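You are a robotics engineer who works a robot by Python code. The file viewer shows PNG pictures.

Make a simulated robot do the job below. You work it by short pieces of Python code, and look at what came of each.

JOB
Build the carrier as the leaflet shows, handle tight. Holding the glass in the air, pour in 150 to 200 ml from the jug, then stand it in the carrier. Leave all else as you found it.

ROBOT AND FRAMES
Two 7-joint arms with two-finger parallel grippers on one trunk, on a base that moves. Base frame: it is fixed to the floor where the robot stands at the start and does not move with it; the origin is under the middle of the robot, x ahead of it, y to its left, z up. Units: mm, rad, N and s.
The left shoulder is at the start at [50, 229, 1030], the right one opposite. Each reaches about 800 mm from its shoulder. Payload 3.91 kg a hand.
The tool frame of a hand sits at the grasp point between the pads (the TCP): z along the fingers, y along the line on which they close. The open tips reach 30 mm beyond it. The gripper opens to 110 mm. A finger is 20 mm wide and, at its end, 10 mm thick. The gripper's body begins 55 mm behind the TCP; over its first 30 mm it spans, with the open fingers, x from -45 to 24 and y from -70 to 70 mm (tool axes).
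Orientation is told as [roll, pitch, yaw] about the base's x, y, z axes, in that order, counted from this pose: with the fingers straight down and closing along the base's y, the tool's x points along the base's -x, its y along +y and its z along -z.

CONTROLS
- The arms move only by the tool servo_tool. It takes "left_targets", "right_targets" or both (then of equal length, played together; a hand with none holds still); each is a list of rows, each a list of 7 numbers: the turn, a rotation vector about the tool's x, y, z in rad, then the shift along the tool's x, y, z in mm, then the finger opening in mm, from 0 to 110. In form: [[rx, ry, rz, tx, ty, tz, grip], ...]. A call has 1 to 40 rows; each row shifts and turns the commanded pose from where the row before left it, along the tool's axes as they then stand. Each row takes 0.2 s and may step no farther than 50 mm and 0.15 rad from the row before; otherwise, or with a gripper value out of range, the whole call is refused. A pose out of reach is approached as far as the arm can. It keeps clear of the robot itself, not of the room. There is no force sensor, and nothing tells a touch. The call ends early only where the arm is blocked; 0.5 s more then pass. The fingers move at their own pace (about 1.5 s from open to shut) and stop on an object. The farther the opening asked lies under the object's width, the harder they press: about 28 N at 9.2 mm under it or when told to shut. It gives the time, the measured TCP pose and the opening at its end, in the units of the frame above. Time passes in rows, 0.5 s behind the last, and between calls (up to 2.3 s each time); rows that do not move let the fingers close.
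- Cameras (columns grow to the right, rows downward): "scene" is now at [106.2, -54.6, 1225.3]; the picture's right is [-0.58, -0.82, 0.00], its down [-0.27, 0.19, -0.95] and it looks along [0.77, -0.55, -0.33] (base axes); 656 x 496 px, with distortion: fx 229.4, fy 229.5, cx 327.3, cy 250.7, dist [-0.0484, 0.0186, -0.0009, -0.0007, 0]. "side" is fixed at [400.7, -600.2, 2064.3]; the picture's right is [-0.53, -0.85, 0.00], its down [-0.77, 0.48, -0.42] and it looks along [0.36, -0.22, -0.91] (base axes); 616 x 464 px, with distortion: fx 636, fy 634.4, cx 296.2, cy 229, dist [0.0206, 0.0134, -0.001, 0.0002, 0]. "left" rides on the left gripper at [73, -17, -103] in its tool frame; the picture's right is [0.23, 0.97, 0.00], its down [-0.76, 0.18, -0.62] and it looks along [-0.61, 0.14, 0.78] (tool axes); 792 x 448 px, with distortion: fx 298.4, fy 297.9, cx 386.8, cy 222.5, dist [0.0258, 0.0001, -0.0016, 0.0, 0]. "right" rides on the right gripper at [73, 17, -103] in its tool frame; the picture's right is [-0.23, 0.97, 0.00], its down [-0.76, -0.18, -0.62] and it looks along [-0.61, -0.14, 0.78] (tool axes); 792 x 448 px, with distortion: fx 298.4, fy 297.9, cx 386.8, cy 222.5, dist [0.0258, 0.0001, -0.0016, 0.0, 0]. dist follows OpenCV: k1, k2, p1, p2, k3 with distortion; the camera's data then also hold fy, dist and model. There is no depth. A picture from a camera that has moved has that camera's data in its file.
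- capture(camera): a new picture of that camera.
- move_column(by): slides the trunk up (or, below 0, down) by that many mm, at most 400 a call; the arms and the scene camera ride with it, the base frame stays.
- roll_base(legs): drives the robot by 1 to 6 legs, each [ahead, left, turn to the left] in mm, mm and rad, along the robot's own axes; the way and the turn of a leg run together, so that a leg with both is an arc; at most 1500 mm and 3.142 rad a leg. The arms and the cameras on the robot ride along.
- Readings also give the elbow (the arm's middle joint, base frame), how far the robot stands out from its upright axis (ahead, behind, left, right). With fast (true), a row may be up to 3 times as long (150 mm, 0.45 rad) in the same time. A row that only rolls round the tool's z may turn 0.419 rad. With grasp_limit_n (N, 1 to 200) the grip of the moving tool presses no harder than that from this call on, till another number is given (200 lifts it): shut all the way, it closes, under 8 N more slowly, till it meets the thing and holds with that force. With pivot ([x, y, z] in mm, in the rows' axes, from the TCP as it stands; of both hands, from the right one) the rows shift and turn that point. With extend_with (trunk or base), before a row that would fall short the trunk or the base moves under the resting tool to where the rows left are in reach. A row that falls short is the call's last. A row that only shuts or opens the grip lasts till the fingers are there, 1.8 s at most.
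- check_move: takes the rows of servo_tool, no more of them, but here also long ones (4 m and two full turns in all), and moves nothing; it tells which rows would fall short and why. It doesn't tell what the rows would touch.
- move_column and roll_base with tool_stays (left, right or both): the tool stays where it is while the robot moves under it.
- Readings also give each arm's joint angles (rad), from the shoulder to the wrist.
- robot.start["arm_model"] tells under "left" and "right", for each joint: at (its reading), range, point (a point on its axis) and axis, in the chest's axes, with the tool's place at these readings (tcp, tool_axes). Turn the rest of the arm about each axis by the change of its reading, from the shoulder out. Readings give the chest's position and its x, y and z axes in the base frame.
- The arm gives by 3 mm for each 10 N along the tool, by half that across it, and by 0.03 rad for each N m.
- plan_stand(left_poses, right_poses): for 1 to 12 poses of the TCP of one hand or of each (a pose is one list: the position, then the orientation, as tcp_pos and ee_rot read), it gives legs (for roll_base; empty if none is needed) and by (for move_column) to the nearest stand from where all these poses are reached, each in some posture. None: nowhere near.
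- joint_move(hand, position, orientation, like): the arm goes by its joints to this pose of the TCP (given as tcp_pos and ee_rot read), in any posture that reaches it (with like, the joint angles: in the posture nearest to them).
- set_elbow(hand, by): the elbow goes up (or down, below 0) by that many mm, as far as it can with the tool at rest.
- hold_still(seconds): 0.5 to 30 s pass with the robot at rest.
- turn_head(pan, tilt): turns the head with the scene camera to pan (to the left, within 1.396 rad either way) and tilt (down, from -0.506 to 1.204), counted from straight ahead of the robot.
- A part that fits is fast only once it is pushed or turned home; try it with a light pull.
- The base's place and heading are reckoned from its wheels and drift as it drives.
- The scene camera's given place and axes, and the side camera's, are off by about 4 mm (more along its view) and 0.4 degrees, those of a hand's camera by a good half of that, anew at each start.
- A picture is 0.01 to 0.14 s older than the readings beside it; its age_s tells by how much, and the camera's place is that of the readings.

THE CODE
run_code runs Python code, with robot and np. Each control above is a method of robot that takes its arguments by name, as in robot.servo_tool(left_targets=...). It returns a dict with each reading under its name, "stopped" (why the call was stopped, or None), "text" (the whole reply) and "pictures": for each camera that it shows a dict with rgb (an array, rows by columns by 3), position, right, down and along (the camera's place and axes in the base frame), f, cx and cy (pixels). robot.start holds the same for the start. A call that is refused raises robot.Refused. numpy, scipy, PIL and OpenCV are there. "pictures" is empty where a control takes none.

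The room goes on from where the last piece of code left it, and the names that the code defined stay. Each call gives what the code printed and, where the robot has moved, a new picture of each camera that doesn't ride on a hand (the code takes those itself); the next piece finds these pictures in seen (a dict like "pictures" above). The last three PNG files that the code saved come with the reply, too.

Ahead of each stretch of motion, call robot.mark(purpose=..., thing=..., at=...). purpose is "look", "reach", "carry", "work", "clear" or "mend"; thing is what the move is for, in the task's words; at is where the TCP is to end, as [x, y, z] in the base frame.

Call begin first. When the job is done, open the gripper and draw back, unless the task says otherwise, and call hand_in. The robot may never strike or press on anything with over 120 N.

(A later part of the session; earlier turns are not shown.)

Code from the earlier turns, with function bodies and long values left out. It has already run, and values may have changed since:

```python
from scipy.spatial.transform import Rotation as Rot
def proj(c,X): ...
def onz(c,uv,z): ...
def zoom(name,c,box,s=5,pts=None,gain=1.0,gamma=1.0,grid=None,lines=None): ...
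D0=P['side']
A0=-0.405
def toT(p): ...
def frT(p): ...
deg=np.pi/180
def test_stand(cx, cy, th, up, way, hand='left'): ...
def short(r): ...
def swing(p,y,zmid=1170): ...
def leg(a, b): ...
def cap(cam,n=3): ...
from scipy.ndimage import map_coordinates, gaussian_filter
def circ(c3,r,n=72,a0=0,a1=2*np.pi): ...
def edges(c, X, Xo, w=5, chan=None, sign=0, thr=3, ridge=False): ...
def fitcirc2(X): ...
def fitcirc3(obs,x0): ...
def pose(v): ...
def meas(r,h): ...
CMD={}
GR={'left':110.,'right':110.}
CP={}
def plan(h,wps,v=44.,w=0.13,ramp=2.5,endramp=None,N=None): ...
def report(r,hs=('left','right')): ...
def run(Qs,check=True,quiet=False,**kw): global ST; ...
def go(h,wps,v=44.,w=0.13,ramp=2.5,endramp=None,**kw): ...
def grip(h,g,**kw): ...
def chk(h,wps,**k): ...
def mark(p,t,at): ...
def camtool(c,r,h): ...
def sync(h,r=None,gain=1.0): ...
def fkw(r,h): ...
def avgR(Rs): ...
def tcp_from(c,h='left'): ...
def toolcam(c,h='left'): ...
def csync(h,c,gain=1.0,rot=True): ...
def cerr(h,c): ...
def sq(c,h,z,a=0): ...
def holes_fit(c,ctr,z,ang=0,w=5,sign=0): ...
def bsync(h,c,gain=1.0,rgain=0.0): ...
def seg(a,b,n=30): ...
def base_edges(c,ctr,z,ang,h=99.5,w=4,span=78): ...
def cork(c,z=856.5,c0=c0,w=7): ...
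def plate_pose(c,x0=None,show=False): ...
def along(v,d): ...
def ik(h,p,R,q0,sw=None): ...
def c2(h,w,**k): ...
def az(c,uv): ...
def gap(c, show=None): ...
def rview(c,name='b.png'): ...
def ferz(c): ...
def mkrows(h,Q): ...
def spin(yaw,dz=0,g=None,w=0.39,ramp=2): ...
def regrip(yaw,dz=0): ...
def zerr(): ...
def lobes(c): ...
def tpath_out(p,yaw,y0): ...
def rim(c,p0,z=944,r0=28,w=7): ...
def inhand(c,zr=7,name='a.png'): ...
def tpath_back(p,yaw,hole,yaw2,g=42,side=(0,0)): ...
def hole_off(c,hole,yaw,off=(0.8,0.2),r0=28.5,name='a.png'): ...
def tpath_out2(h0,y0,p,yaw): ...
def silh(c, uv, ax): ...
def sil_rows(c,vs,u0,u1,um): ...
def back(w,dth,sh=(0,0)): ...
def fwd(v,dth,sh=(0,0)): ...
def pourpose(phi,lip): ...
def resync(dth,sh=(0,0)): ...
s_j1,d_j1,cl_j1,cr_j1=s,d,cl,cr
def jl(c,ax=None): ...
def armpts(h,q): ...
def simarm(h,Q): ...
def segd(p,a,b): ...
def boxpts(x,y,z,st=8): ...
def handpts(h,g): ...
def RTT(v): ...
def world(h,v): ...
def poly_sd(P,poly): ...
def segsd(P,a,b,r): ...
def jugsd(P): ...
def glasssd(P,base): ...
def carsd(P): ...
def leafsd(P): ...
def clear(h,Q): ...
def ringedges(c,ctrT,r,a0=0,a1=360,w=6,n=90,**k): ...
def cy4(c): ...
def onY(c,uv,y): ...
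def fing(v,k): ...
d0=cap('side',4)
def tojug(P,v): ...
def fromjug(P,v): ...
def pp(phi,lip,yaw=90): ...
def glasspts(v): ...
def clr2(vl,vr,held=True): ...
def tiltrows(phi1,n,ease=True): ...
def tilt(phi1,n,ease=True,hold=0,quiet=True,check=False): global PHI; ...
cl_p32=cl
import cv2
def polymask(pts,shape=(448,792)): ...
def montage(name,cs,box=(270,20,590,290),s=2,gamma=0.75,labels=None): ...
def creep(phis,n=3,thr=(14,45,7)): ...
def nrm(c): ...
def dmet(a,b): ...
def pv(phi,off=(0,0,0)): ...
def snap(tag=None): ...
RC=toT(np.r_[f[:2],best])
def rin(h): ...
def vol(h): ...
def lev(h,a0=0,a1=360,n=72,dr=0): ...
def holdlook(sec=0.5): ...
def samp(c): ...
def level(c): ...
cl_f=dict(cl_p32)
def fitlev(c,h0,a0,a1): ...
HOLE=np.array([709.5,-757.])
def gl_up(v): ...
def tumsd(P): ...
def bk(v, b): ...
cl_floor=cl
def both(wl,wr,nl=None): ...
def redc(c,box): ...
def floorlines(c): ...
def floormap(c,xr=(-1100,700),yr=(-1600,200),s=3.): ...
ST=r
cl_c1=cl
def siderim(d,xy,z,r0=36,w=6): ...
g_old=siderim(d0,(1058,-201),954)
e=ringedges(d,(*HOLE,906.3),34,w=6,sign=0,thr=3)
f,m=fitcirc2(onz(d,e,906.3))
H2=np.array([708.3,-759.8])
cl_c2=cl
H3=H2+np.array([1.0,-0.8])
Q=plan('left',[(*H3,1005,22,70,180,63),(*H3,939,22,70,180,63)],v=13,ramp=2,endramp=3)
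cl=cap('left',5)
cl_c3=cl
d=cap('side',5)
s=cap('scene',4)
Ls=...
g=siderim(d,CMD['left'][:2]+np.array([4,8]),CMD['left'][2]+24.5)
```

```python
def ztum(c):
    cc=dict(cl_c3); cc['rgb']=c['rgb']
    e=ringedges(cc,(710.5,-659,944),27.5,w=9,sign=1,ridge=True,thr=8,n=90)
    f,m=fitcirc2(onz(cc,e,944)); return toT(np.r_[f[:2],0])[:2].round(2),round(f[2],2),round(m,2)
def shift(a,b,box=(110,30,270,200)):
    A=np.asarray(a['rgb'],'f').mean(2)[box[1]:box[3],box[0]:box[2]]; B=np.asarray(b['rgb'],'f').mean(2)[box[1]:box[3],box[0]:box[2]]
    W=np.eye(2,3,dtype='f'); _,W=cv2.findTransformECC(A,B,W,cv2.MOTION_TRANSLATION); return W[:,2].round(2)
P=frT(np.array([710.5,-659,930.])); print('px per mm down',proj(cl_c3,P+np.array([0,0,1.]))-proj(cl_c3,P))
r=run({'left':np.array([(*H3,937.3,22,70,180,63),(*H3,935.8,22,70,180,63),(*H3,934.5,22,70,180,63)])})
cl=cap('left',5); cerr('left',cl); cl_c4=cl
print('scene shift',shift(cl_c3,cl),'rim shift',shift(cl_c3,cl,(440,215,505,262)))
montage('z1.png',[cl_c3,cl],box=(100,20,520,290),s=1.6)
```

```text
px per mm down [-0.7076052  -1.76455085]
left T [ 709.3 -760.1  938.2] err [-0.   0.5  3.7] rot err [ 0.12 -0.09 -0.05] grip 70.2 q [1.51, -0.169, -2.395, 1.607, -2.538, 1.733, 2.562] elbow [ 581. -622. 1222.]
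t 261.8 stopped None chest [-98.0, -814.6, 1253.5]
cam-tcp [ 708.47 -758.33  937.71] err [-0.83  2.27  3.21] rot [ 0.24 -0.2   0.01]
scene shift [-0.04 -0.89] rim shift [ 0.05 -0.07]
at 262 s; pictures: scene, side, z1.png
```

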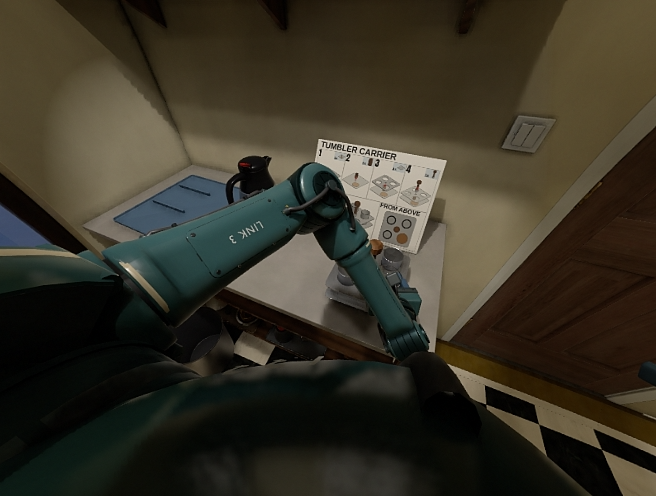

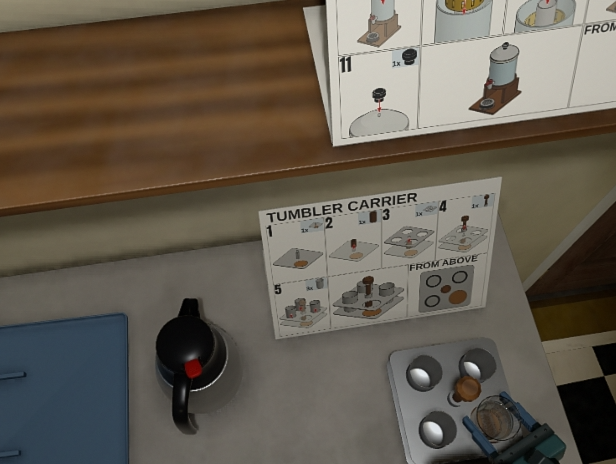

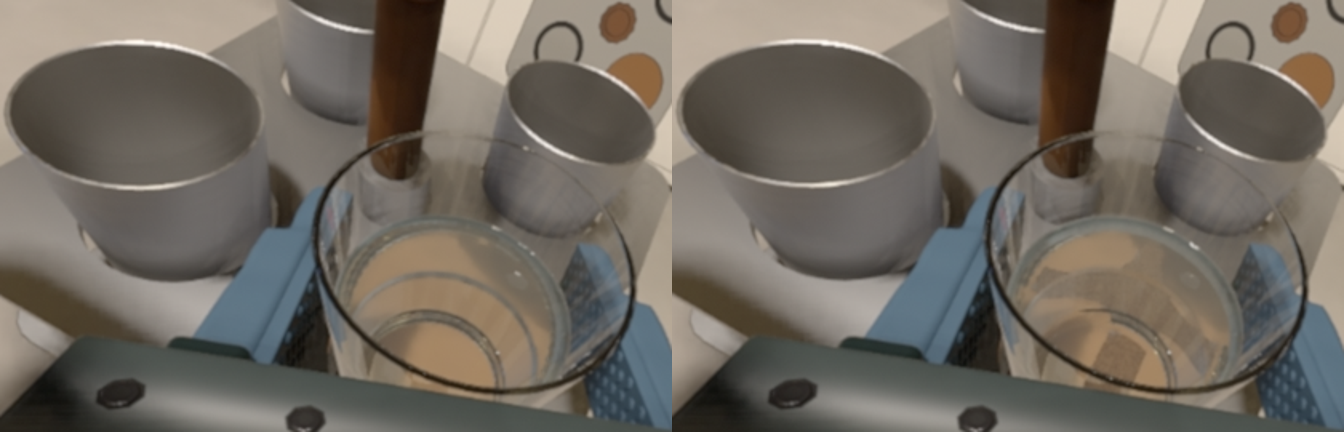

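```python
v0=np.array((*H3,937.0,22,70,180,86))
w=[along(v0,-45)+np.array([0,0,8,0,0,0,0]),along(v0,-85)+np.array([0,0,55,0,-4,0,0]),along(v0,-100)+np.array([0,0,120,-4,-10,0,0])]
print(c2('left',[v0]+w))
sv=CMD['left'].copy(); sg=GR['left']; CMD['left']=v0[:6].copy(); GR['left']=86.; Q=plan('left',w,v=26,ramp=3); CMD['left']=sv; GR['left']=sg
GC=np.array([709.3,-758.5,859.5])
print('clear',min(tumsd(world('left',v)+np.array([0,2,0])).min() for v in Q),min(glasssd(world('left',v)+np.array([0,2,0]),GC).min() for v in Q))
if 'every row' in c2('left',[v0]+w):
    mark('clear','glass',w[-1])
    r=run({'left':np.array([v0])},quiet=True)
    r=run({'left':np.array([v0])}) if ST['left_grip_width']<83 else r
    print(ST['left_grip_width'])
    r=run({'left':Q})
    cl=cap('left',5); cl_e=cl; d=cap('side',5); s=cap('scene',4)
    zoom('z1.png',cl,(150,0,650,300),2.5,gamma=0.7)
    zoom('z2.png',d,(380,320,616,464),5,gamma=0.7)
    cr=cap('right',4); zoom('z3.png',cr,(0,0,792,448),1.6,gamma=0.7)
```

```text
every row is in reach
clear 12.317096890009132 6.908713641124788
86.2
left T [ 621.9 -793.7 1090.5] err [-0.2  2.1 -0.7] rot err [-0.13 -0.33 -0.1 ] grip 86.2 q [1.918, -0.131, -2.019, 2.065, -2.119, 1.831, 2.525] elbow [ 573. -617. 1348.]
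t 265.3 stopped None chest [-96.5, -814.1, 1253.4]
at 265 s; pictures: scene, side, z1.png, z2.png, z3.png
```

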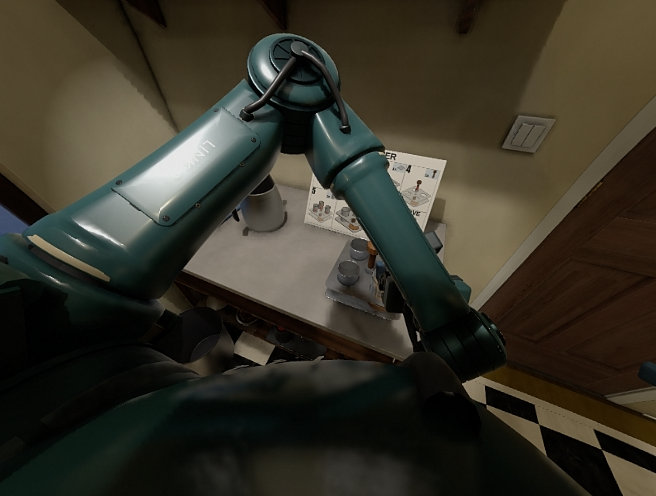

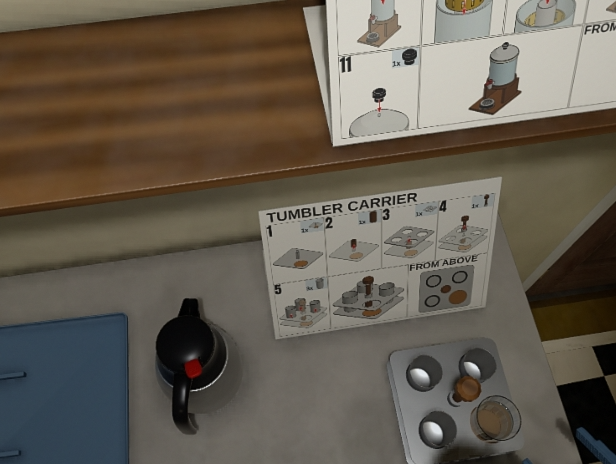

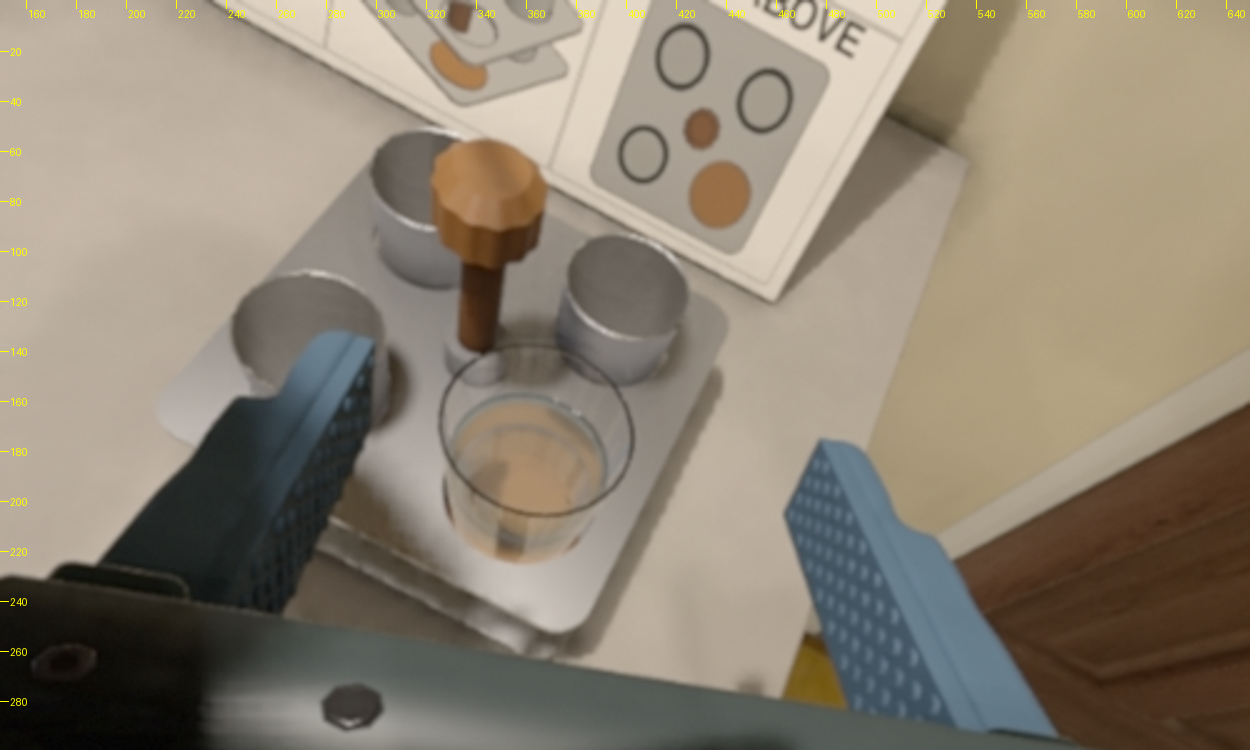

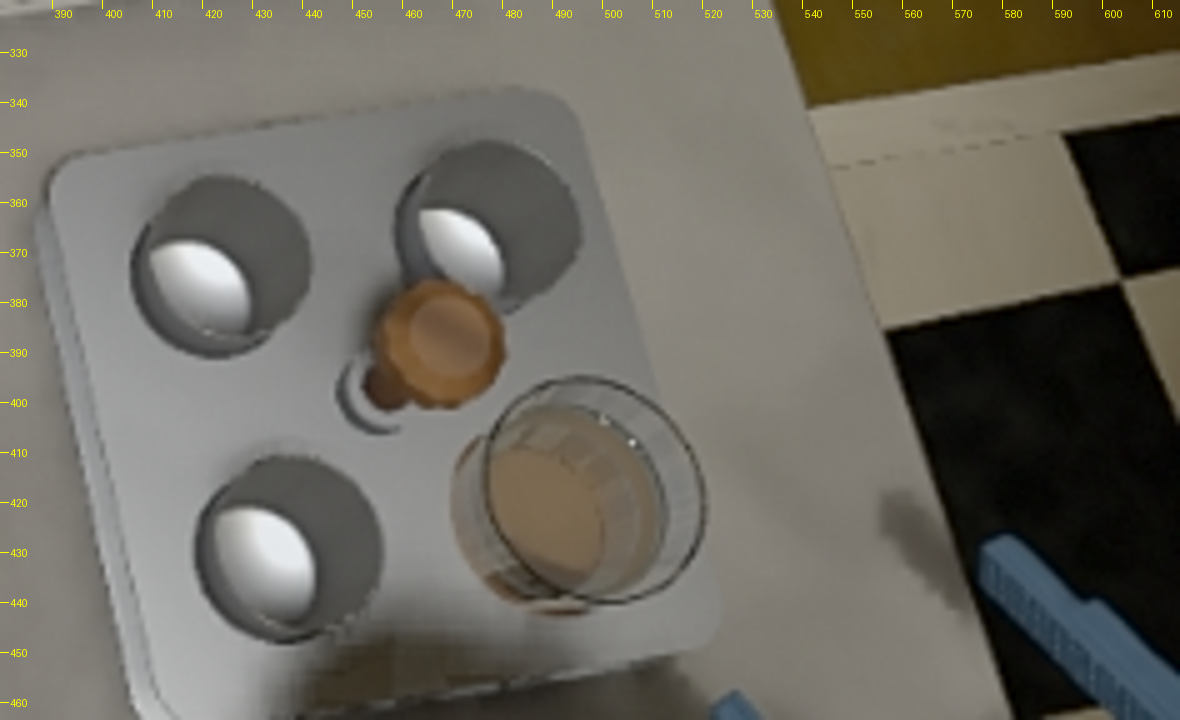

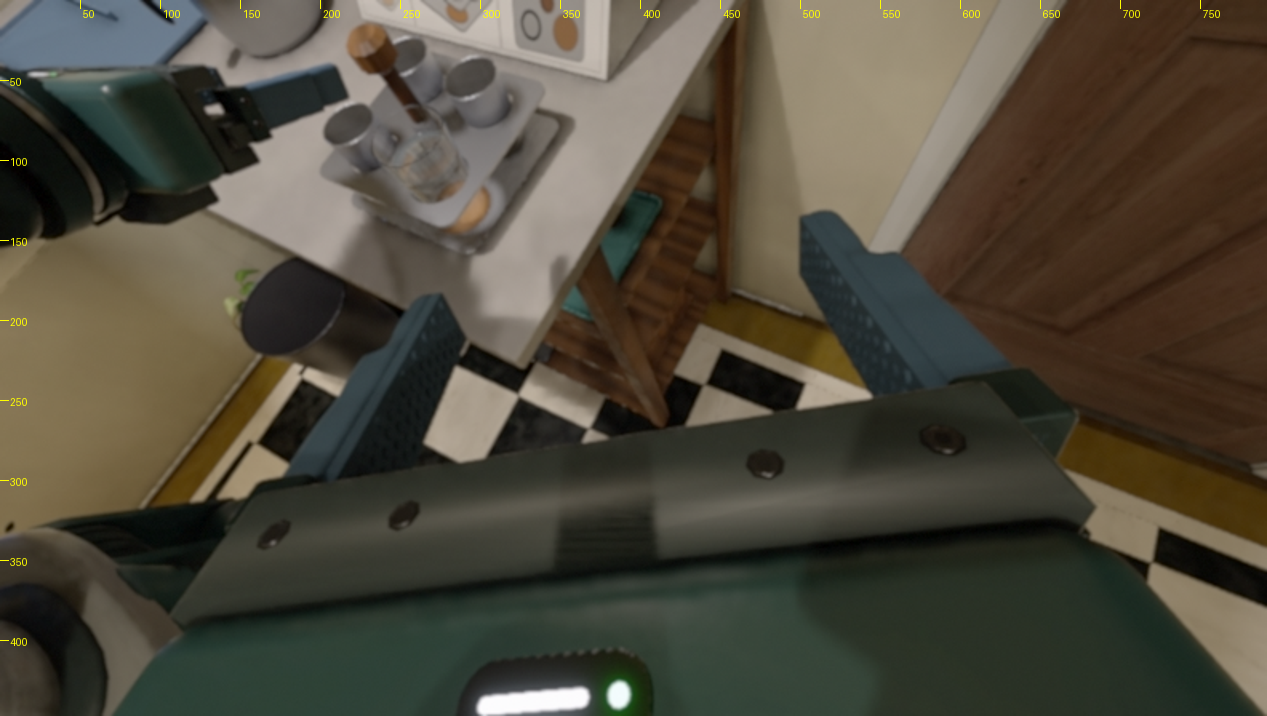

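```python
e=ringedges(cl_e,(709.3,-758.3,962),36,w=6,sign=-1,ridge=True,thr=6)
zb=min((abs(fitcirc2(onz(cl_e,e,z))[0][2]-36.0),z) for z in np.arange(954,970,.25))[1]
f,m=fitcirc2(onz(cl_e,e,zb)); RE=toT(np.r_[f[:2],zb]); print('rim',RE.round(1),m)
Ls=[proj(cl_e,circ(frT(RE+np.array([0,0,h-91.5])),25.2+.113*h,40,A0-1.0,A0+1.7)) for h in(58,74)]
zoom('z1.png',cl_e,(310,125,420,235),9,gamma=0.8,lines=Ls)
print([round(np.pi*h*(25.2**2+25.2*(25.2+.113*h)+(25.2+.113*h)**2)/3000) for h in(58,66.3,74)])
montage('z2.png',[D0,d],box=(0,150,616,464),s=1.5,gamma=0.7)
zoom('z3.png',d,(0,230,420,464),3,gamma=0.8,gain=1.3)
```

```text
rim [ 709.6 -757.8  960.5] 0.1402466230014241
[148, 175, 202]
at 265 s; pictures: z1.png, z2.png, z3.png
```

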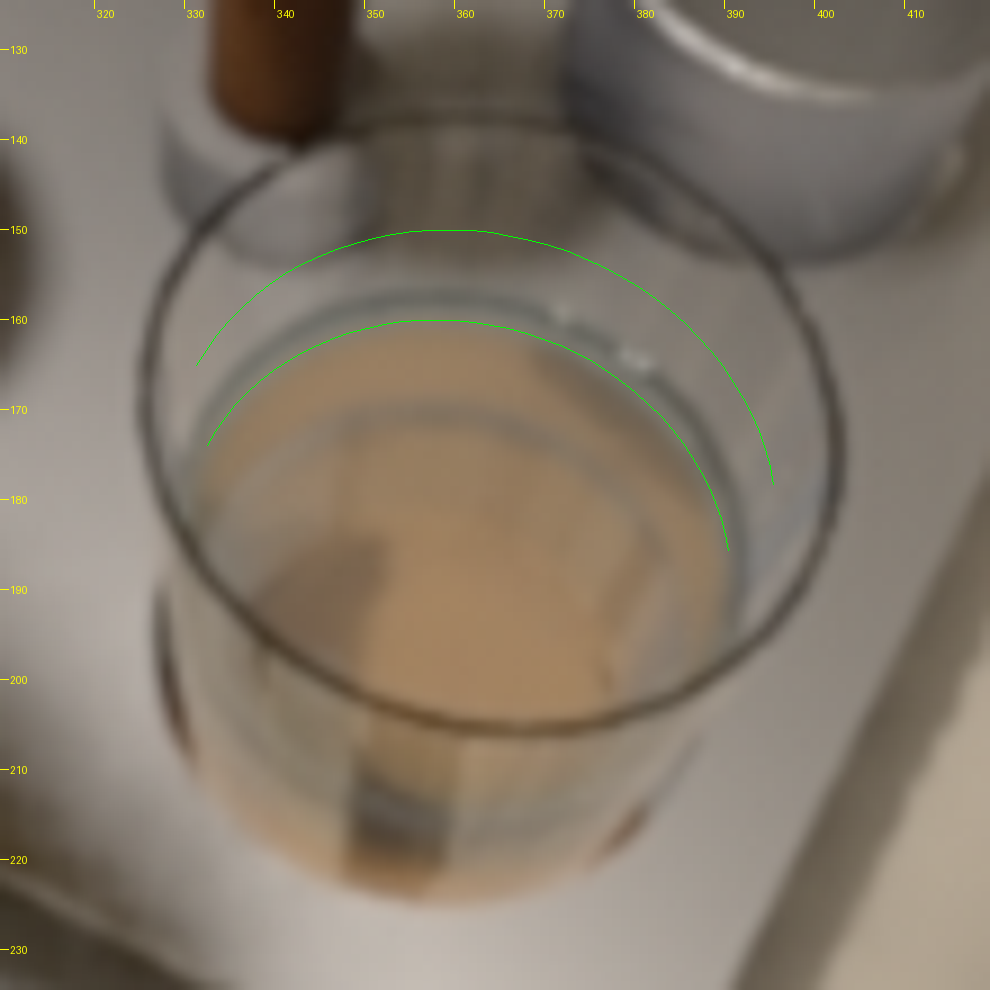

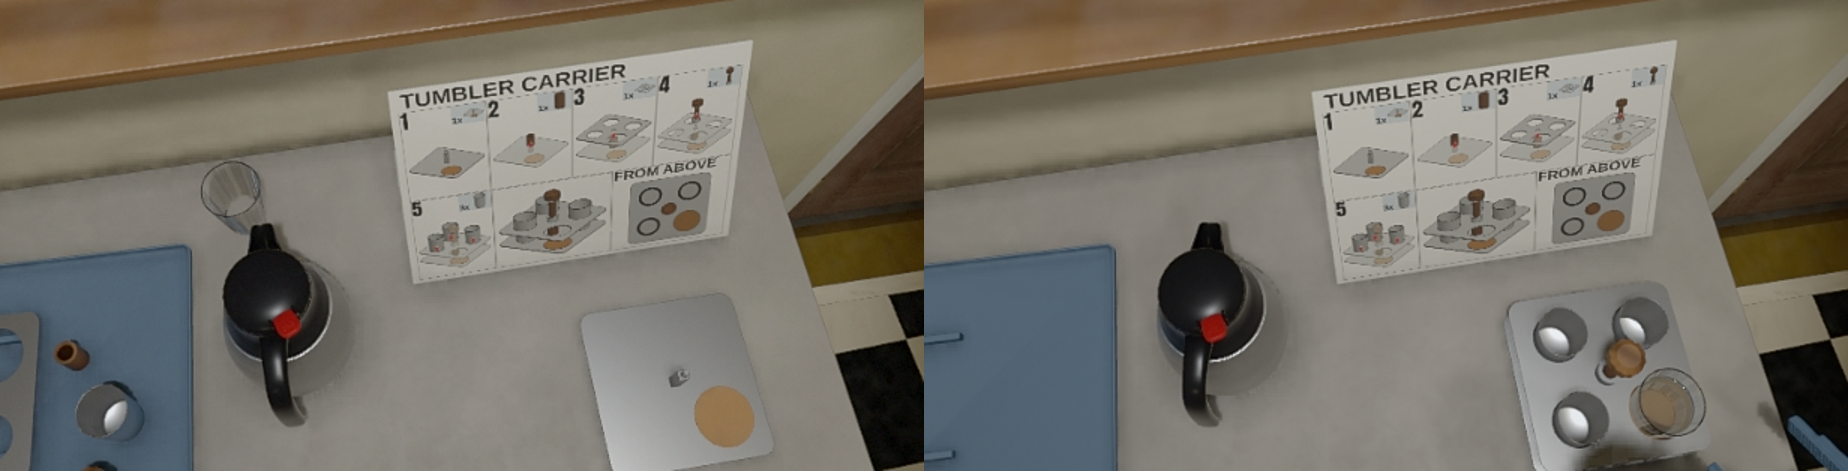

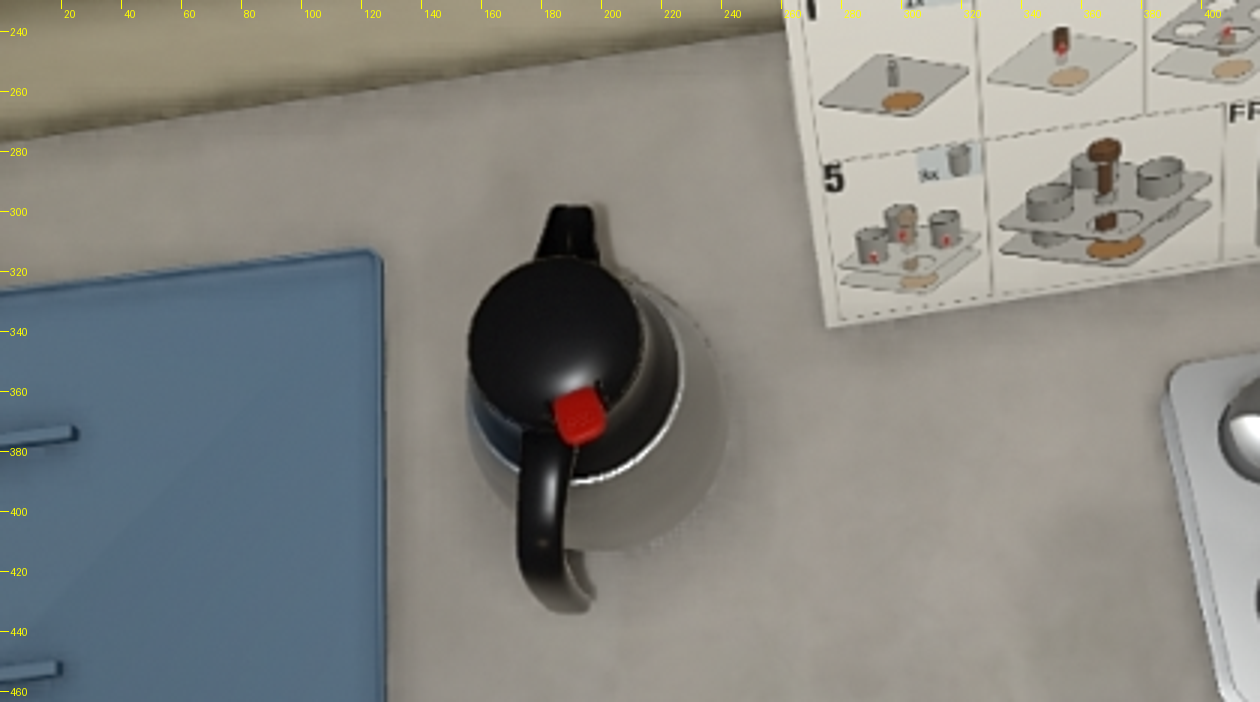

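```python
def fitlev2(rgb,h0=64.5):
    c=dict(cl_p32); c['rgb']=rgb
    cc=frT(RC+np.array([0,0,h0-91.5])); A=(A0+205*deg,A0+300*deg)
    g=gaussian_filter(np.asarray(rgb,float).mean(2),.5); hs=np.arange(55,73,.5)
    pr=np.array([np.median(map_coordinates(g,proj(c,circ(frT(RC+np.array([0,0,h-91.5])),25.2+.113*h,60,*A))[:,::-1].T,order=1)) for h in hs])
    return hs[np.argmax(np.gradient(pr))],pr.round().astype(int).tolist()
for nm,c in(('after pour',cl_f),('aside',cl_floor),('after drive',cl_c1),('above',cl_c2),('in hole',cl_c3),('standing',cl_c4)):
    print(nm,*fitlev2(c['rgb']))
montage('z1.png',[cl_f,cl_floor,cl_c1,cl_c2,cl_c3,cl_c4],box=(290,95,500,275),s=2.3)
```

```text
after pour 66.5 [101, 106, 109, 111, 110, 110, 111, 112, 113, 114, 115, 117, 119, 119, 118, 118, 117, 115, 113, 110, 108, 110, 118, 133, 146, 151, 151, 151, 151, 151, 151, 151, 151, 150, 150, 151]
aside 64.5 [91, 90, 90, 91, 94, 95, 96, 93, 88, 87, 85, 81, 77, 72, 68, 67, 68, 70, 74, 80, 90, 96, 98, 96, 94, 92, 90, 89, 88, 87, 86, 85, 84, 83, 83, 82]
after drive 69.0 [87, 87, 88, 89, 90, 98, 106, 109, 108, 103, 102, 100, 100, 98, 94, 90, 93, 103, 117, 126, 132, 129, 127, 127, 127, 127, 130, 144, 162, 177, 182, 182, 178, 173, 169, 163]
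above 69.0 [94, 96, 100, 104, 104, 98, 94, 90, 87, 84, 81, 80, 81, 82, 82, 81, 79, 82, 85, 92, 100, 97, 98, 104, 107, 113, 118, 117, 126, 157, 161, 163, 163, 153, 136, 125]
in hole 64.0 [84, 83, 83, 84, 84, 84, 83, 83, 81, 78, 76, 75, 77, 78, 77, 75, 74, 73, 76, 79, 79, 77, 74, 73, 73, 73, 72, 68, 68, 67, 67, 66, 64, 62, 63, 64]
standing 58.5 [87, 86, 85, 85, 84, 85, 87, 90, 93, 94, 93, 91, 88, 84, 80, 77, 78, 81, 83, 82, 80, 76, 72, 70, 69, 70, 70, 69, 67, 65, 64, 63, 63, 62, 61, 63]
at 265 s; pictures: z1.png
```

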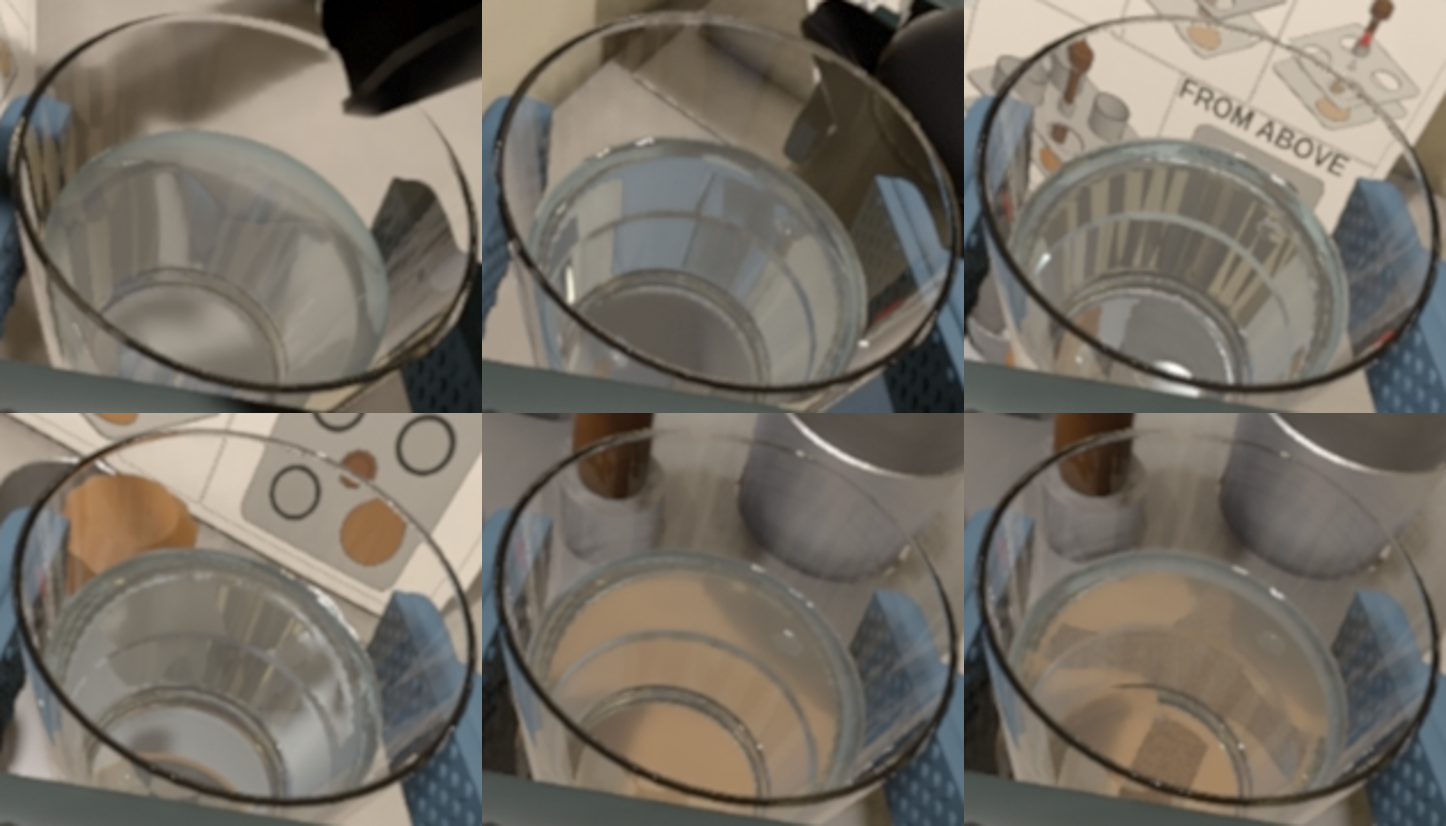

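Request:
hand_in()

```text
Handed in.
```

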